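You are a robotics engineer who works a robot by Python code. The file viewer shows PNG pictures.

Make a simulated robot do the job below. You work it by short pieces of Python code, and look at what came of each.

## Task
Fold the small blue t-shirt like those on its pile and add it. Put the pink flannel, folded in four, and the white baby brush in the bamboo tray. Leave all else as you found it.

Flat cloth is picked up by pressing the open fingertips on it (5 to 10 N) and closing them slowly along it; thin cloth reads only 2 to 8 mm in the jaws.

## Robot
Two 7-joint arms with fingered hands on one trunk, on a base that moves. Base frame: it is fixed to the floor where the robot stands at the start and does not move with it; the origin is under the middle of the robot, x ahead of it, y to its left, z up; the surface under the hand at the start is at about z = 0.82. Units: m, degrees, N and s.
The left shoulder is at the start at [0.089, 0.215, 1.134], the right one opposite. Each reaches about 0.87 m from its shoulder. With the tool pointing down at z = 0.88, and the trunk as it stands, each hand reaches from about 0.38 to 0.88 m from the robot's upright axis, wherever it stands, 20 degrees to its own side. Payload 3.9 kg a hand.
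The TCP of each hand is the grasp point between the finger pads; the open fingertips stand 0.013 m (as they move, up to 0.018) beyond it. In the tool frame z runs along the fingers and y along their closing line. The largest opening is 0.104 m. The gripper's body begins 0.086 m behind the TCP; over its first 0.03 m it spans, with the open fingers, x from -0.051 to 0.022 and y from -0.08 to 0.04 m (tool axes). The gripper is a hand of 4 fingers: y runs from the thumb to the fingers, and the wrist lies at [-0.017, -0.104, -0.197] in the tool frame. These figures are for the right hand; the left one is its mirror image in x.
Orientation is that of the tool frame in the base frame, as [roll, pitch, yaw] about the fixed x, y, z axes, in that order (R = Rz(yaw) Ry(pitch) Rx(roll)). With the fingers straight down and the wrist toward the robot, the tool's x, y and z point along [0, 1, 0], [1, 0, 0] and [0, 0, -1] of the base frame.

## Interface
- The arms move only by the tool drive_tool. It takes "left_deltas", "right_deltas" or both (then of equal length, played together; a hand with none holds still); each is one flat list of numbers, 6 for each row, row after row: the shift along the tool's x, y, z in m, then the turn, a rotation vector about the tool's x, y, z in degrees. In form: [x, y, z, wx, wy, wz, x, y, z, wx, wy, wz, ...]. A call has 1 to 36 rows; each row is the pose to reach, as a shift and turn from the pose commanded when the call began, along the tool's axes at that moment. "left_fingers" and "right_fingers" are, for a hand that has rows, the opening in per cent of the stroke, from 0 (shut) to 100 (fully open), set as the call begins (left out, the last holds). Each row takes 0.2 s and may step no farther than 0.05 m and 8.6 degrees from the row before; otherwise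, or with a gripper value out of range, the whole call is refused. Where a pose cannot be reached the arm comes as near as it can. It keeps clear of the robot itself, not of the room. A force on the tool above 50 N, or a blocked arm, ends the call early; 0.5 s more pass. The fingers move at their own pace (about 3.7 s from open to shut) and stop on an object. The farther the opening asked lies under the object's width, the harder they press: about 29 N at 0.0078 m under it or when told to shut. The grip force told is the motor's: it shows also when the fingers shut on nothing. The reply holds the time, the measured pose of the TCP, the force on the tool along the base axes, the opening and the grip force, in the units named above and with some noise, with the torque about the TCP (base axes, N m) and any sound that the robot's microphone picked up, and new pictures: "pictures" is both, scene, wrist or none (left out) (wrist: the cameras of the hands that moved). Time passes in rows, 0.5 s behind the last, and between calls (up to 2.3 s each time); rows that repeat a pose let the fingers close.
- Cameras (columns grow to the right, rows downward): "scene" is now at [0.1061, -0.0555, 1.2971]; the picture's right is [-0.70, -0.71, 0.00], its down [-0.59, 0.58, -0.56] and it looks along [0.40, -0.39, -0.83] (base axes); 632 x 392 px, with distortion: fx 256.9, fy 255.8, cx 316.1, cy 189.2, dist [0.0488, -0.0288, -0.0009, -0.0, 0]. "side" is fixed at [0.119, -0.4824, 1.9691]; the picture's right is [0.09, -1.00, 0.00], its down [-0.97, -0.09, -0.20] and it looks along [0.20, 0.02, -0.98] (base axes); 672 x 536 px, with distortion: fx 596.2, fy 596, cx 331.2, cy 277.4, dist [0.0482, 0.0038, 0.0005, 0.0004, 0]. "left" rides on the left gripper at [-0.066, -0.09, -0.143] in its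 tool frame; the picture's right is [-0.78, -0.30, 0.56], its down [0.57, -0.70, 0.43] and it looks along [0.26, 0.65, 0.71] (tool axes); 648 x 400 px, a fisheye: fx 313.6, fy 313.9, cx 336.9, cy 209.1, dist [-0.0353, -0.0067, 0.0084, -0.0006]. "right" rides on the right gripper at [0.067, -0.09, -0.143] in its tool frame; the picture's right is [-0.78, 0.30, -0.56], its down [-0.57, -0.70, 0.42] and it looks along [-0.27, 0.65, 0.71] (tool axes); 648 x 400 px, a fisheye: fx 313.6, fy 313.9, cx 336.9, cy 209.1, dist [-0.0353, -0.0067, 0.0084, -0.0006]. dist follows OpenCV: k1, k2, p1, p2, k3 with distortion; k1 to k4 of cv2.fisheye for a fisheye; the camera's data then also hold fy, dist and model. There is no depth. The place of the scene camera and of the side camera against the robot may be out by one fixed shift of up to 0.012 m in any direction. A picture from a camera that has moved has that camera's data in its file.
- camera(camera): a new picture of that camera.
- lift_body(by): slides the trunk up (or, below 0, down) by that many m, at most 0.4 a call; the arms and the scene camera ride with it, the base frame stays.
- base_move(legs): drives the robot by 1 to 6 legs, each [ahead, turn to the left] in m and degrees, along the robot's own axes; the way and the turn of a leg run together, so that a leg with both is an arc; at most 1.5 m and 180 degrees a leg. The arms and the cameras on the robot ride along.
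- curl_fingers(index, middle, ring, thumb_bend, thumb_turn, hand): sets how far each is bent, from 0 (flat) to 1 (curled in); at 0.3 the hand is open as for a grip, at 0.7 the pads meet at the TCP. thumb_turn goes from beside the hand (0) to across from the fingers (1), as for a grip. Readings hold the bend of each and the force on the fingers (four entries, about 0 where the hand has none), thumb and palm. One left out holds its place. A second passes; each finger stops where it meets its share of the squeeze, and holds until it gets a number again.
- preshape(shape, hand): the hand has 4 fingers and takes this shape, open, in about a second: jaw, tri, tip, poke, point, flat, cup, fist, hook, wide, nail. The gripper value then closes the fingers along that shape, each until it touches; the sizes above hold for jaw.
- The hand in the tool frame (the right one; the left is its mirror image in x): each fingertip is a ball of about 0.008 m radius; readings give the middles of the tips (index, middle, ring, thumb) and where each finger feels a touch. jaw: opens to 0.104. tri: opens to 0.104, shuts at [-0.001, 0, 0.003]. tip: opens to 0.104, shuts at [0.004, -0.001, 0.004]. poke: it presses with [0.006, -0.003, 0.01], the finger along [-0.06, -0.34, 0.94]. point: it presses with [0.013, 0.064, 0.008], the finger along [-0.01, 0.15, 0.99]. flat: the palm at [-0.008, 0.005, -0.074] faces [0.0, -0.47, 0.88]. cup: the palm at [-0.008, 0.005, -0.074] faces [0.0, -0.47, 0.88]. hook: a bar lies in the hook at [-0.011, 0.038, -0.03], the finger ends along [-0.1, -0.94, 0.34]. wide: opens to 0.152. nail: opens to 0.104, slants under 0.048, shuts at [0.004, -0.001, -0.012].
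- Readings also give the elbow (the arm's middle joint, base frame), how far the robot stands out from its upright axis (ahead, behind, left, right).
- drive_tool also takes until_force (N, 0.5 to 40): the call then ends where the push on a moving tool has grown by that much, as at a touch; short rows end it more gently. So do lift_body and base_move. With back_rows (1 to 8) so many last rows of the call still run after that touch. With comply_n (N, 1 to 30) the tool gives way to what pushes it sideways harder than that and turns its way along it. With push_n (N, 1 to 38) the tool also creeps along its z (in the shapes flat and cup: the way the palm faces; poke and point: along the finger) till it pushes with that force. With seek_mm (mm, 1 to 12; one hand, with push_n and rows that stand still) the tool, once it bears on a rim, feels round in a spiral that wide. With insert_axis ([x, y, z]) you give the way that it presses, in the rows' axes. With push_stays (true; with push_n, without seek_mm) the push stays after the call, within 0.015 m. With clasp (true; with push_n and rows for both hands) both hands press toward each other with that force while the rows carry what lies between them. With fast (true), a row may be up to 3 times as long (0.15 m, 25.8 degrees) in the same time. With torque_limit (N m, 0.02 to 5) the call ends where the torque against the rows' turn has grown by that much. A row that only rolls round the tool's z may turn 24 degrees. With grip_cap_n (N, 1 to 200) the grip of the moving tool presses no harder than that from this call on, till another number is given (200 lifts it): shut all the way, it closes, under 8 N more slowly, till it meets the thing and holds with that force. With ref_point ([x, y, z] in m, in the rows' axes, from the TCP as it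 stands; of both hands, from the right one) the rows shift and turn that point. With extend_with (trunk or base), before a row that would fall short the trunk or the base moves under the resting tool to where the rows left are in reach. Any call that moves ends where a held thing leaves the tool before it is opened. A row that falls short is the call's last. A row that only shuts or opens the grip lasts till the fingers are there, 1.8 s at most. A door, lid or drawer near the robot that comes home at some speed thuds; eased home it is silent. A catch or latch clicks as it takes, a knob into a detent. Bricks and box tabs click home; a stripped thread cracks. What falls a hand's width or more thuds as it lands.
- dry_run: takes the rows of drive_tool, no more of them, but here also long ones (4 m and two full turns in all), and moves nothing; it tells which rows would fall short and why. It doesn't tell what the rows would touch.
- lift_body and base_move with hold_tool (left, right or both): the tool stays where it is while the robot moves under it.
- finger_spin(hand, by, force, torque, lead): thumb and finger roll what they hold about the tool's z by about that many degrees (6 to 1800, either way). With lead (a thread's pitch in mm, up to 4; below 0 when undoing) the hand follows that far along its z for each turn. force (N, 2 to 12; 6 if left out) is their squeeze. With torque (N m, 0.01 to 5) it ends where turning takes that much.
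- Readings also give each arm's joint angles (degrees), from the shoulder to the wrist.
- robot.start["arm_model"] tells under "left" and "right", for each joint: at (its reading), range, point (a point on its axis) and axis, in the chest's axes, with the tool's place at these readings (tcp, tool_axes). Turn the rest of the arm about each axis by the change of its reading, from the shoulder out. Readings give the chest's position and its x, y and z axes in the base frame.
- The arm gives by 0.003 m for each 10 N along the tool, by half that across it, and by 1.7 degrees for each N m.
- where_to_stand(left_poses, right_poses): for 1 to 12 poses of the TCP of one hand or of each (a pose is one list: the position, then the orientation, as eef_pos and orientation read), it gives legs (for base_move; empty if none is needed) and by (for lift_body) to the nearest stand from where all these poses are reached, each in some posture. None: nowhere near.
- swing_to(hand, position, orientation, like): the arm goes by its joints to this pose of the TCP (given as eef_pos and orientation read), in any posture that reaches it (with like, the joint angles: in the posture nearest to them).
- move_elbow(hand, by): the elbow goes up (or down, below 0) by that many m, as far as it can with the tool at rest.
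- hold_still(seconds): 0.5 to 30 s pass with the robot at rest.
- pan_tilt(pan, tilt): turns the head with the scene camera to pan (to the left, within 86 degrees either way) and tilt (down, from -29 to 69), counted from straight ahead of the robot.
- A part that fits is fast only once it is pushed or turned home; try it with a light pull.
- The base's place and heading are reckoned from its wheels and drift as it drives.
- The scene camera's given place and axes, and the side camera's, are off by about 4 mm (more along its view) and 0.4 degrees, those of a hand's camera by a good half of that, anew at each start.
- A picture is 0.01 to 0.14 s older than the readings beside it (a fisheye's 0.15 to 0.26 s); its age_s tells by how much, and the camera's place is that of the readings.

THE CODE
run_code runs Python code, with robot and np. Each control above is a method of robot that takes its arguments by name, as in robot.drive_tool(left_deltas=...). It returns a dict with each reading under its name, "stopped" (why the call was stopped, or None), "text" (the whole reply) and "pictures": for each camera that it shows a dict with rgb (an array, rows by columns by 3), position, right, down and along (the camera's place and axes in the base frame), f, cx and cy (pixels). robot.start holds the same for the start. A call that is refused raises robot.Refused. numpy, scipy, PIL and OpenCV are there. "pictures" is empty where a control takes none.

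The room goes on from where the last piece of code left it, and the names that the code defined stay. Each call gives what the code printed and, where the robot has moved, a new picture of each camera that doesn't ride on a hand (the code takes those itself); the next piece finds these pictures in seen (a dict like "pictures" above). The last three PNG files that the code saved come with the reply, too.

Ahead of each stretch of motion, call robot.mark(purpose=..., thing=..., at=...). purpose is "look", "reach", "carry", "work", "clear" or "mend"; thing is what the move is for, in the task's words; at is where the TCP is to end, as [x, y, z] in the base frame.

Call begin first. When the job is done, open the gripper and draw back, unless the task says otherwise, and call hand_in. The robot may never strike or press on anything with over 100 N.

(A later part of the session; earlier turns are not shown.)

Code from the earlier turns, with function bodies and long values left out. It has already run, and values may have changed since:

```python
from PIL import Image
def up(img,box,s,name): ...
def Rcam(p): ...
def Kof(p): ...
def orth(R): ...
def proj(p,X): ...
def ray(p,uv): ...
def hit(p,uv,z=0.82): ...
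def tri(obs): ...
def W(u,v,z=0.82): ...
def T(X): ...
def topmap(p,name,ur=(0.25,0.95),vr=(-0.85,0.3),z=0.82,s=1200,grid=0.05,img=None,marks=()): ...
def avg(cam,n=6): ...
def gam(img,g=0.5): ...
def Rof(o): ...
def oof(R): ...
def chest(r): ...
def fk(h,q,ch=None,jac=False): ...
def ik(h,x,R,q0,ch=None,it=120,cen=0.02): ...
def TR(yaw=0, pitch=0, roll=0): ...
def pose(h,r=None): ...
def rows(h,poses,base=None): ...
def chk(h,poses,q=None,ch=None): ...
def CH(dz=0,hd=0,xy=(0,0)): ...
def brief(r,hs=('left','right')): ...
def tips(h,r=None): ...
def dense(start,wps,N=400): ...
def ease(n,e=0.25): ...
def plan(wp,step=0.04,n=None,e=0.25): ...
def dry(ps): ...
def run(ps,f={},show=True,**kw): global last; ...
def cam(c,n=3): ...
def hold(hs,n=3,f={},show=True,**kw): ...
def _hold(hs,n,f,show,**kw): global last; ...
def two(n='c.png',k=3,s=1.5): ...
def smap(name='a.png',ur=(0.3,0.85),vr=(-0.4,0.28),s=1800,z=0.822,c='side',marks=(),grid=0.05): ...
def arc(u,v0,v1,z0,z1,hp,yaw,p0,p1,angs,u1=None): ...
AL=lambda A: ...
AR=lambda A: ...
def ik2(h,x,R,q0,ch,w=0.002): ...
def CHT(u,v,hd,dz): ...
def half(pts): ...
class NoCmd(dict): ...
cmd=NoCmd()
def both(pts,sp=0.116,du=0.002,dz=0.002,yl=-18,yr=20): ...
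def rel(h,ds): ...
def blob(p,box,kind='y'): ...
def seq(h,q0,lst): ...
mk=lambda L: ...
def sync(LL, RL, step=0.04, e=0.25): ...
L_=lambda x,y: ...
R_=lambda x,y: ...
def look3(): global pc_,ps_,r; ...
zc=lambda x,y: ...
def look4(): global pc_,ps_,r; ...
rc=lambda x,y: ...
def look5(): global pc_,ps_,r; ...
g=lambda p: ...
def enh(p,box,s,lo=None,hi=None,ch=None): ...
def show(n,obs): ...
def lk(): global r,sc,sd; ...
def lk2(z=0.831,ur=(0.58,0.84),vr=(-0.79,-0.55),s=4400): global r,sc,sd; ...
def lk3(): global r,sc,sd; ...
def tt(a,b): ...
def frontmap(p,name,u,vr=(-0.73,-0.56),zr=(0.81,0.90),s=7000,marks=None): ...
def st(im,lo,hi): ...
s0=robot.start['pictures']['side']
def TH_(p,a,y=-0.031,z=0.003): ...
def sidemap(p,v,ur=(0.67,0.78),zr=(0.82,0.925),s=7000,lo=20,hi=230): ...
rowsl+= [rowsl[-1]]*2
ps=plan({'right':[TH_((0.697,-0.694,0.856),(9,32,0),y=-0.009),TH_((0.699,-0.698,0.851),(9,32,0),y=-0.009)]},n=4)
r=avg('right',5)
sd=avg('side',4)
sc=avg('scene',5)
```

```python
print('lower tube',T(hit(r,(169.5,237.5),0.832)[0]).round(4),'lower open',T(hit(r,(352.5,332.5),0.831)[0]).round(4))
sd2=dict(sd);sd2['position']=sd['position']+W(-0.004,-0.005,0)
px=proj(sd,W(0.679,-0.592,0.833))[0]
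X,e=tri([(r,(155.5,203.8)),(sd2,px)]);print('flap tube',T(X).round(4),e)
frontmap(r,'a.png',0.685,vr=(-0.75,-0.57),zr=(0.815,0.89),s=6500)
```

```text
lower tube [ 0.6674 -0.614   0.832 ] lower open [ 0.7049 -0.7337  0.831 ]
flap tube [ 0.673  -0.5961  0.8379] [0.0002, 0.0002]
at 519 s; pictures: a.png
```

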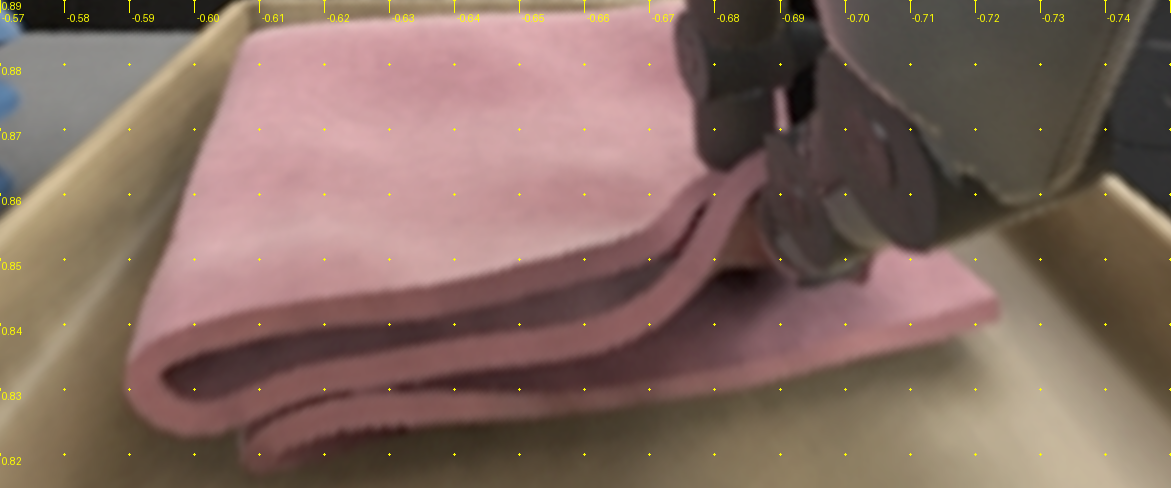

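```python
robot.mark(purpose="clear",thing="pink flannel",at=list(W(0.61,-0.68,0.95)))
K=[((0.699,-0.6985,0.851),31),((0.699,-0.699,0.851),29.5),((0.699,-0.700,0.851),28),((0.696,-0.701,0.851),26),((0.689,-0.703,0.852),24),((0.680,-0.705,0.854),22),((0.670,-0.706,0.860),21),((0.659,-0.705,0.874),21),((0.644,-0.70,0.895),22),((0.624,-0.693,0.915),23),((0.603,-0.687,0.929),24),((0.588,-0.684,0.935),25)]
ps={'right':[TH_(p_,(9,pt,0),y=-0.009-0.0028*min(k+1,8)) for k,(p_,pt) in enumerate(K)]}
if dry(ps):
    run(ps,{'right':45}); r=avg('right',5)
    Image.fromarray(gam(r['rgb'],0.8)).resize((1296,800),Image.BICUBIC).save('a.png')
    sd=avg('side',4);topmap(sd,'b.png',ur=(0.56,0.86),vr=(-0.78,-0.52),s=3600,z=0.833,img=gam(sd['rgb'],0.8),grid=0.02)
    sc=avg('scene',5); enh(sc,(550,150,632,235),12).save('c.png');print(tips('right'),T(r['position']))
```

```text
dry: every row is in reach
t 521.7 stopped: None chest z 1.2035
  right T [ 0.6144 -0.6804  0.9506] ori [154.9, -0.3, 82.4] F [0.0, 0.4, 0.7] w 0.0465 gf 0.1 ff [0.0, 0.0, 0.0, 0.0, 0.0, 0.0] q [-59.  78.  25. 100.   5.  10.  76.] elb [ 0.12 -0.67  1.2 ]
   | right joints allow a turn about the tool's z of: [160.0, -310.0]
[[ 0.6421 -0.6661  0.9603]
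 [ 0.645  -0.6867  0.9595]
 [ 0.6478 -0.7082  0.9637]
 [ 0.588  -0.684   0.934 ]] [ 0.4624 -0.6372  1.0425]
at 522 s; pictures: scene, side, a.png, b.png, c.png
```

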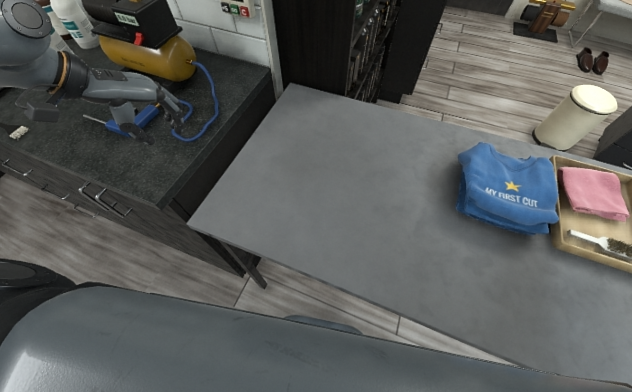

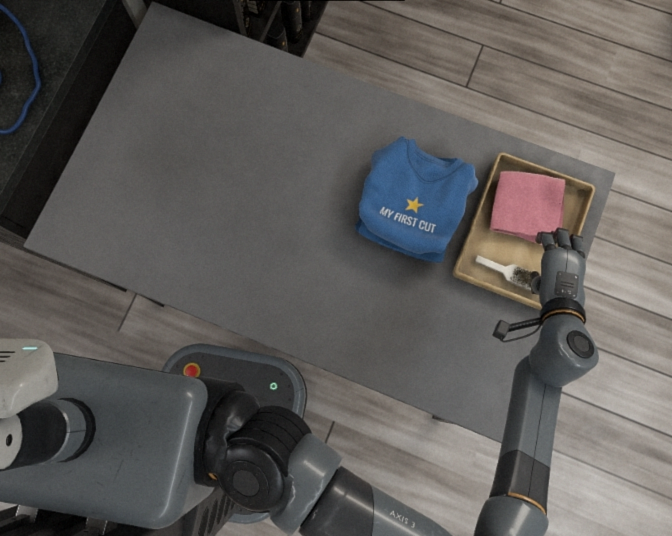

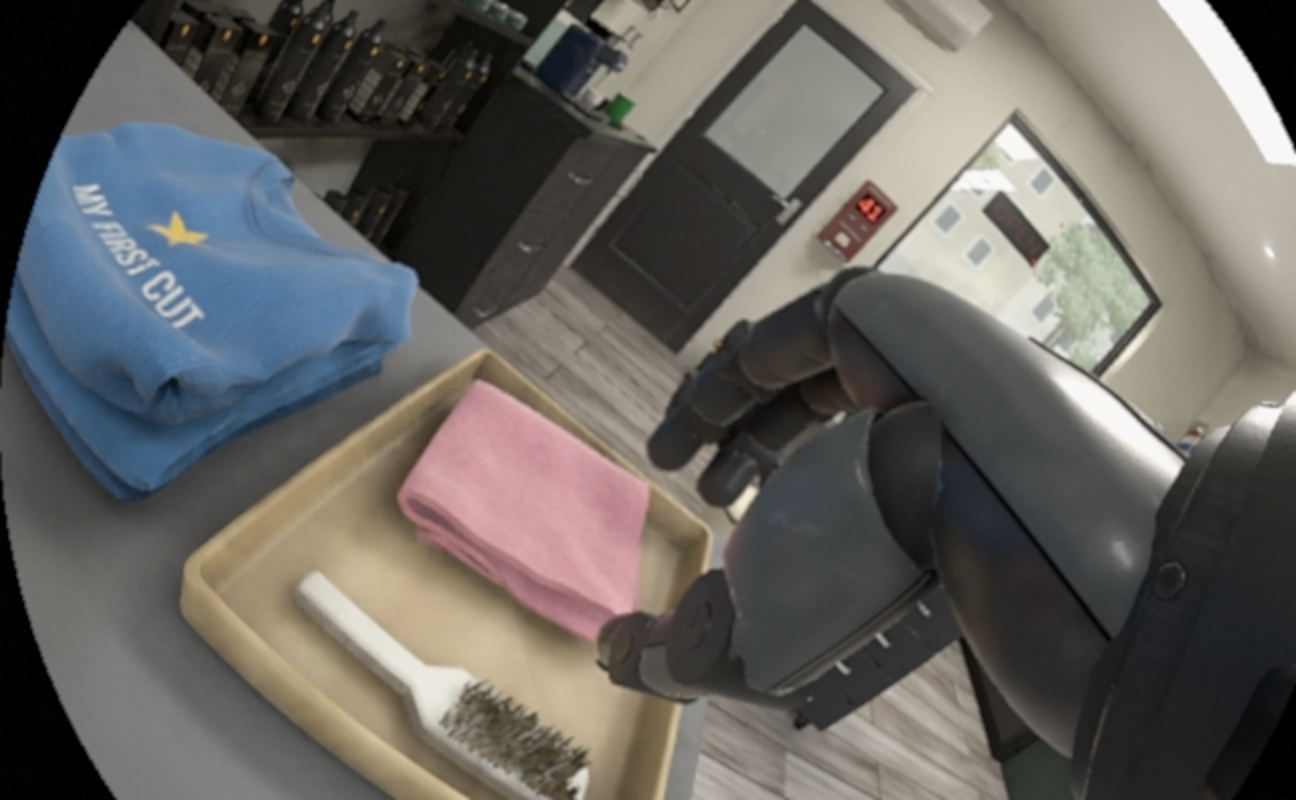

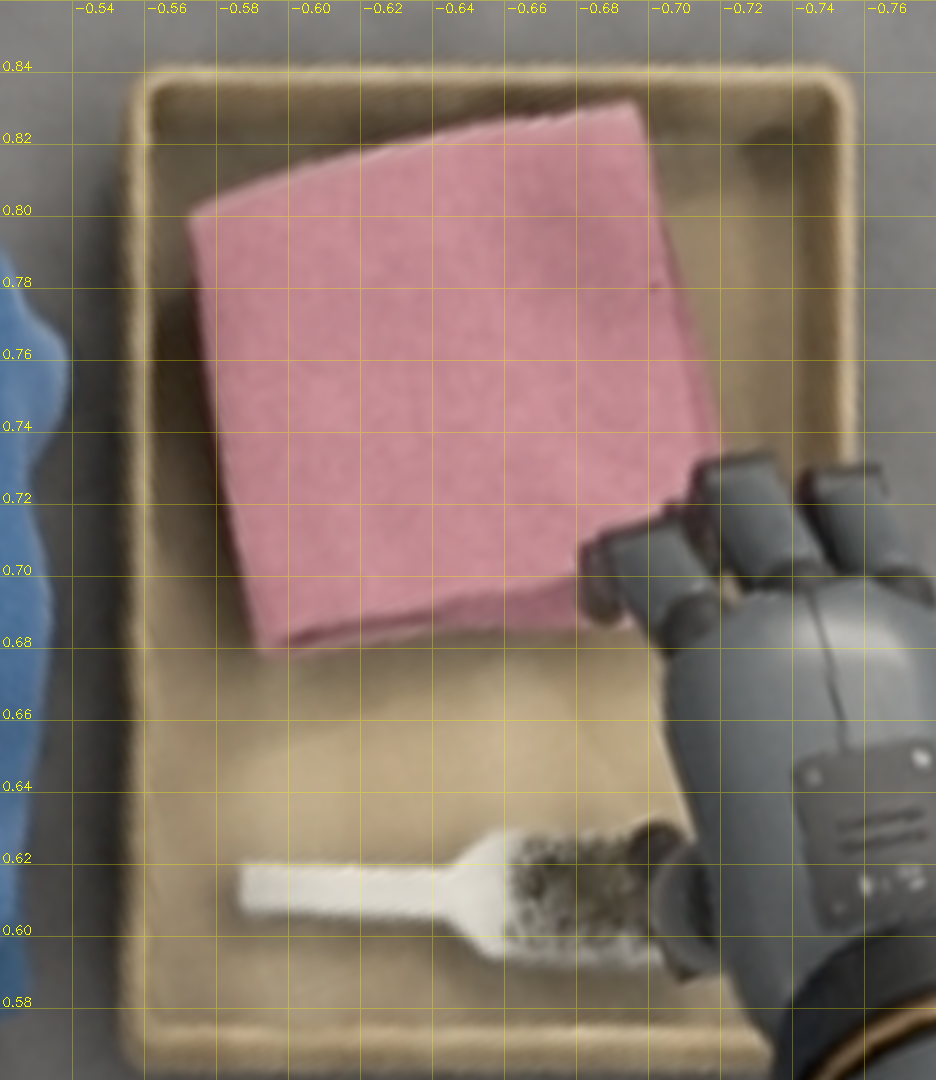

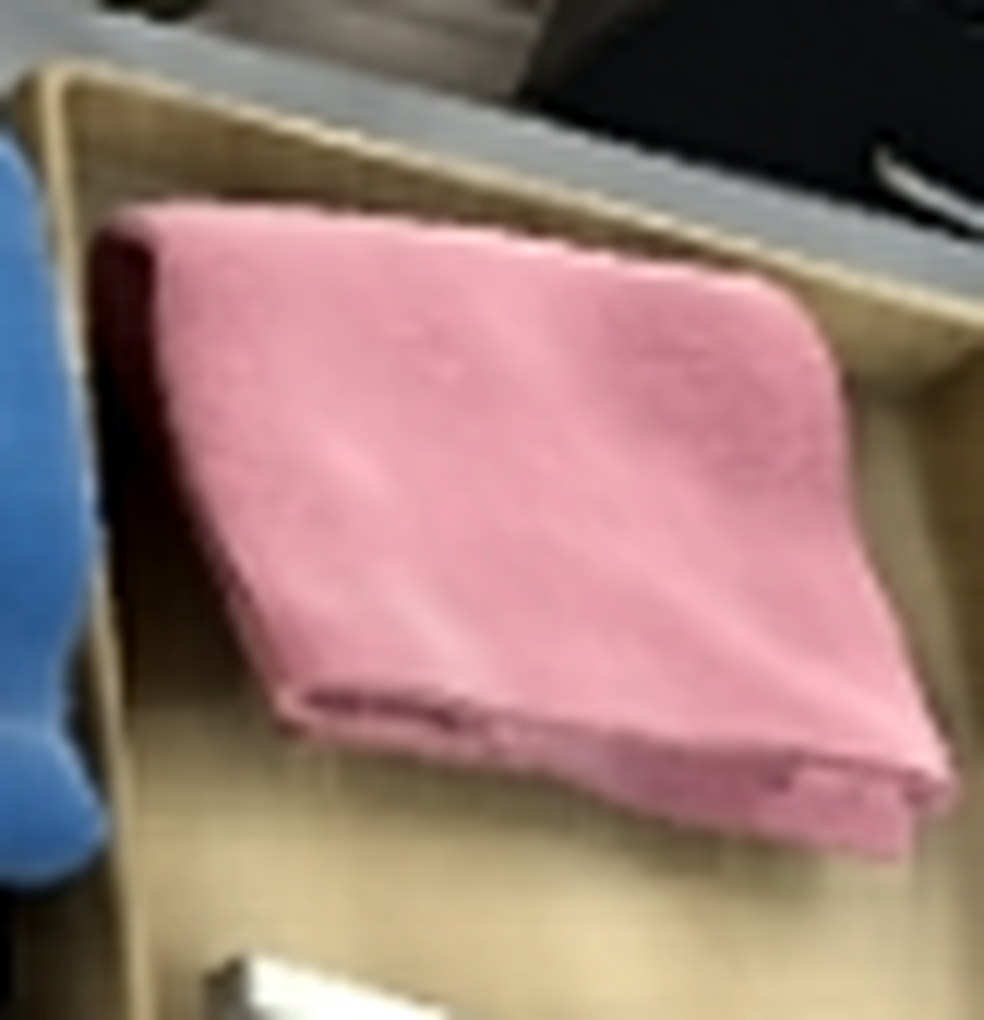

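```python
robot.mark(purpose="clear",thing="pink flannel",at=list(W(0.51,-0.66,1.02)))
ps=plan({'right':mk([((0.51,-0.66,1.02),(6,28,0))])},n=7)
cmd['left']=None
ps['left']=[pose('left')]*7
if dry(ps):
    run(ps,{'right':80,'left':80}); r=avg('right',5)
    Image.fromarray(gam(r['rgb'],0.8)).resize((1296,800),Image.BICUBIC).save('a.png')
    sd=avg('side',6);topmap(sd,'b.png',ur=(0.52,0.88),vr=(-0.80,-0.28),s=2400,z=0.84,img=gam(sd['rgb'],0.8),grid=0.04)
    Image.fromarray(np.hstack([gam(s0['rgb'],0.8),gam(sd['rgb'],0.8)])).save('c.png')
```

```text
dry: every row is in reach
t 523.6 stopped: None chest z 1.204
  right T [ 0.51   -0.6593  1.02  ] ori [151.9, 0.3, 79.0] F [-0.1, 0.5, 1.1] w 0.0844 gf 0.2 ff [0.0, 0.0, 0.0, 0.1, 0.0, 0.0] q [-66.  48.  49. 114. -57.  25. 126.] elb [-0.01 -0.62  1.16]
  left T [0.401  0.2589 1.0283] ori [-179.9, -0.3, 47.7] F [0.6, 0.4, 0.1] w 0.0846 gf 0.0 ff [0.0, 0.1, 0.0, 0.1, 0.1, 0.0] q [ 23. 138. -36. 131. 155. -29. -46.] elb [0.02 0.25 1.41]
   | left joints allow a turn about the tool's z of: [180.0, -10.0]
   | right joints allow a turn about the tool's z of: [10.0, -330.0]
at 524 s; pictures: scene, side, a.png, b.png, c.png
```

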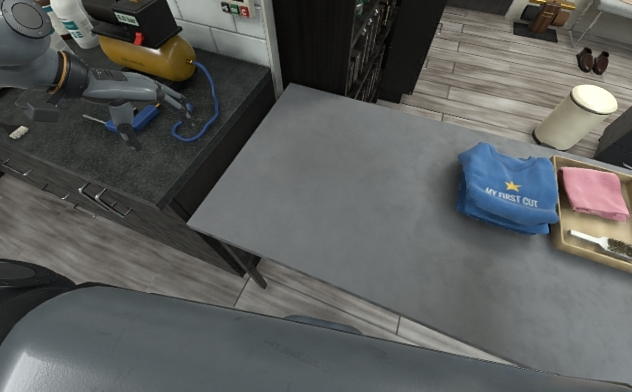

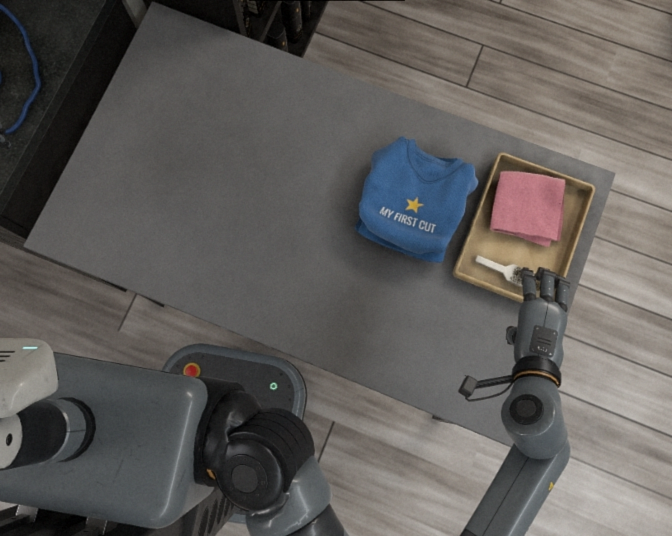

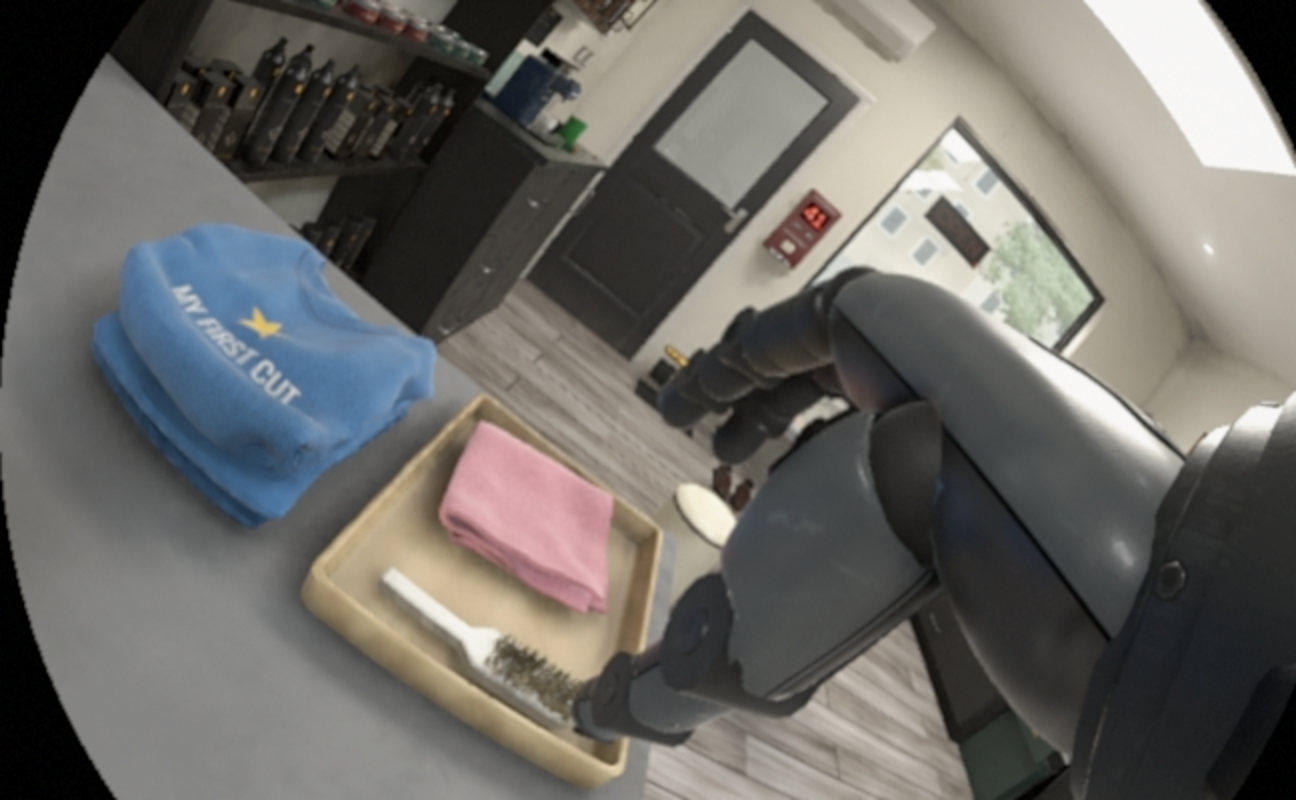

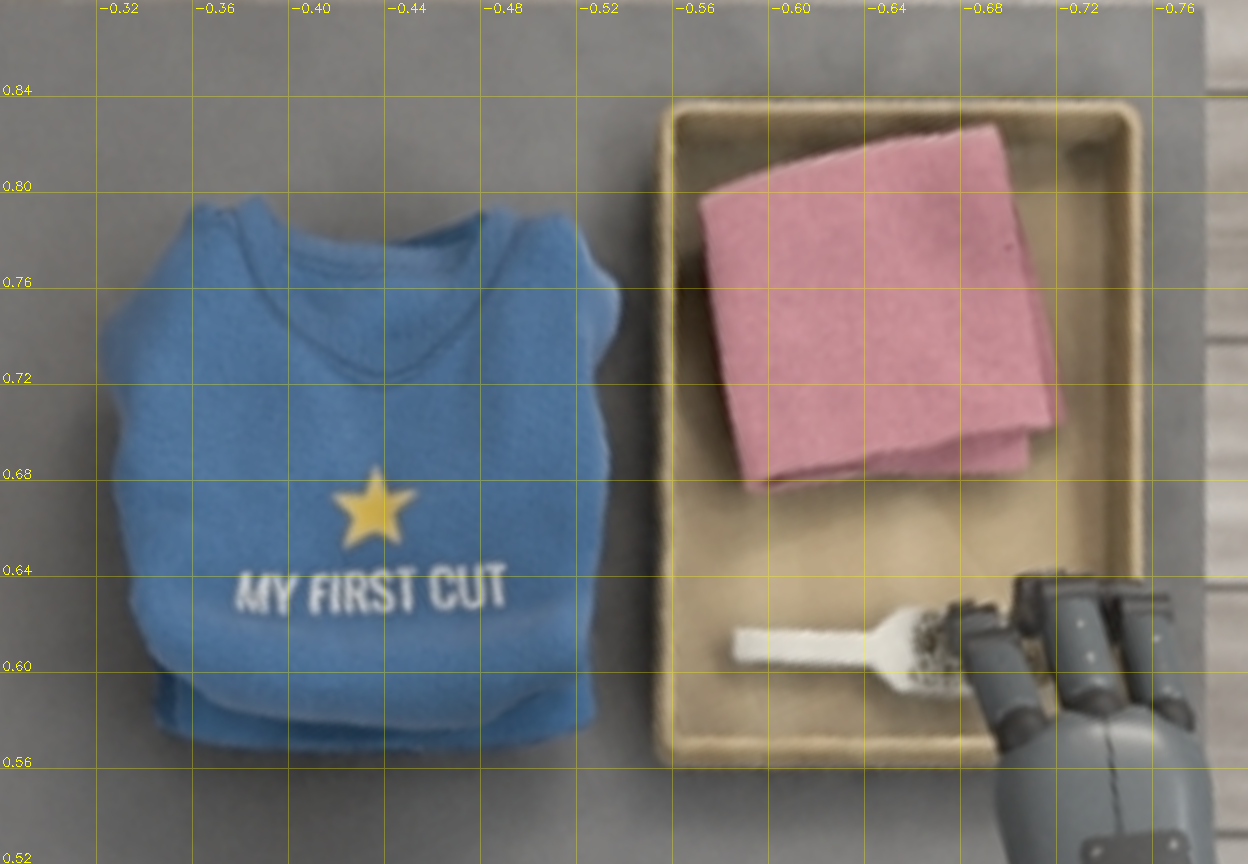

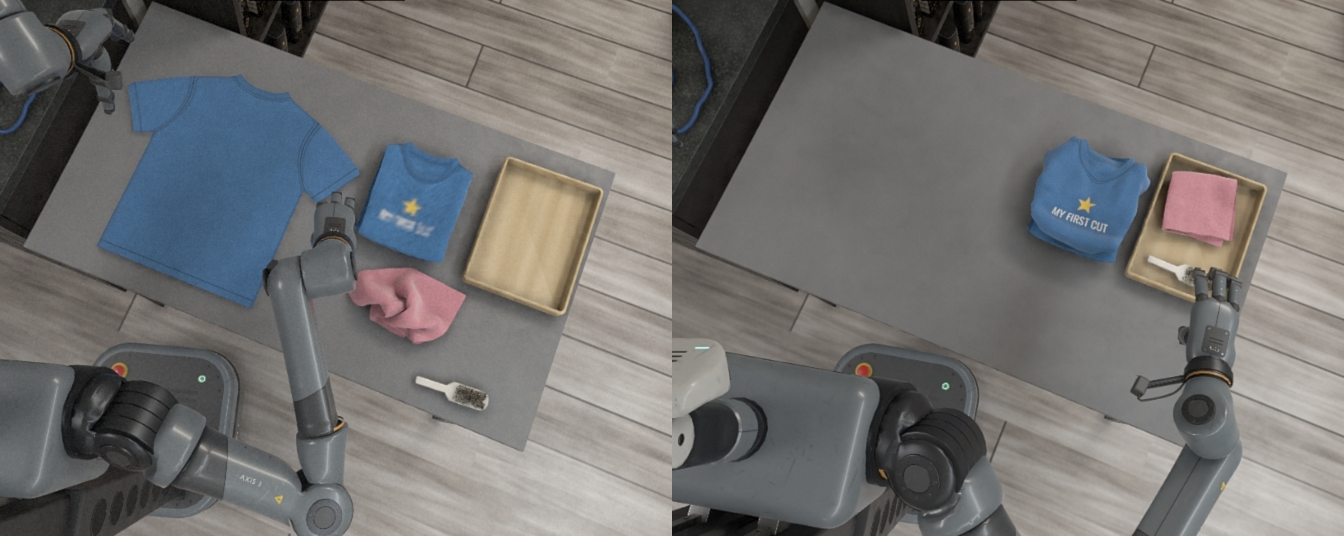

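Request:
hand_in()

```text
Handed in.
```

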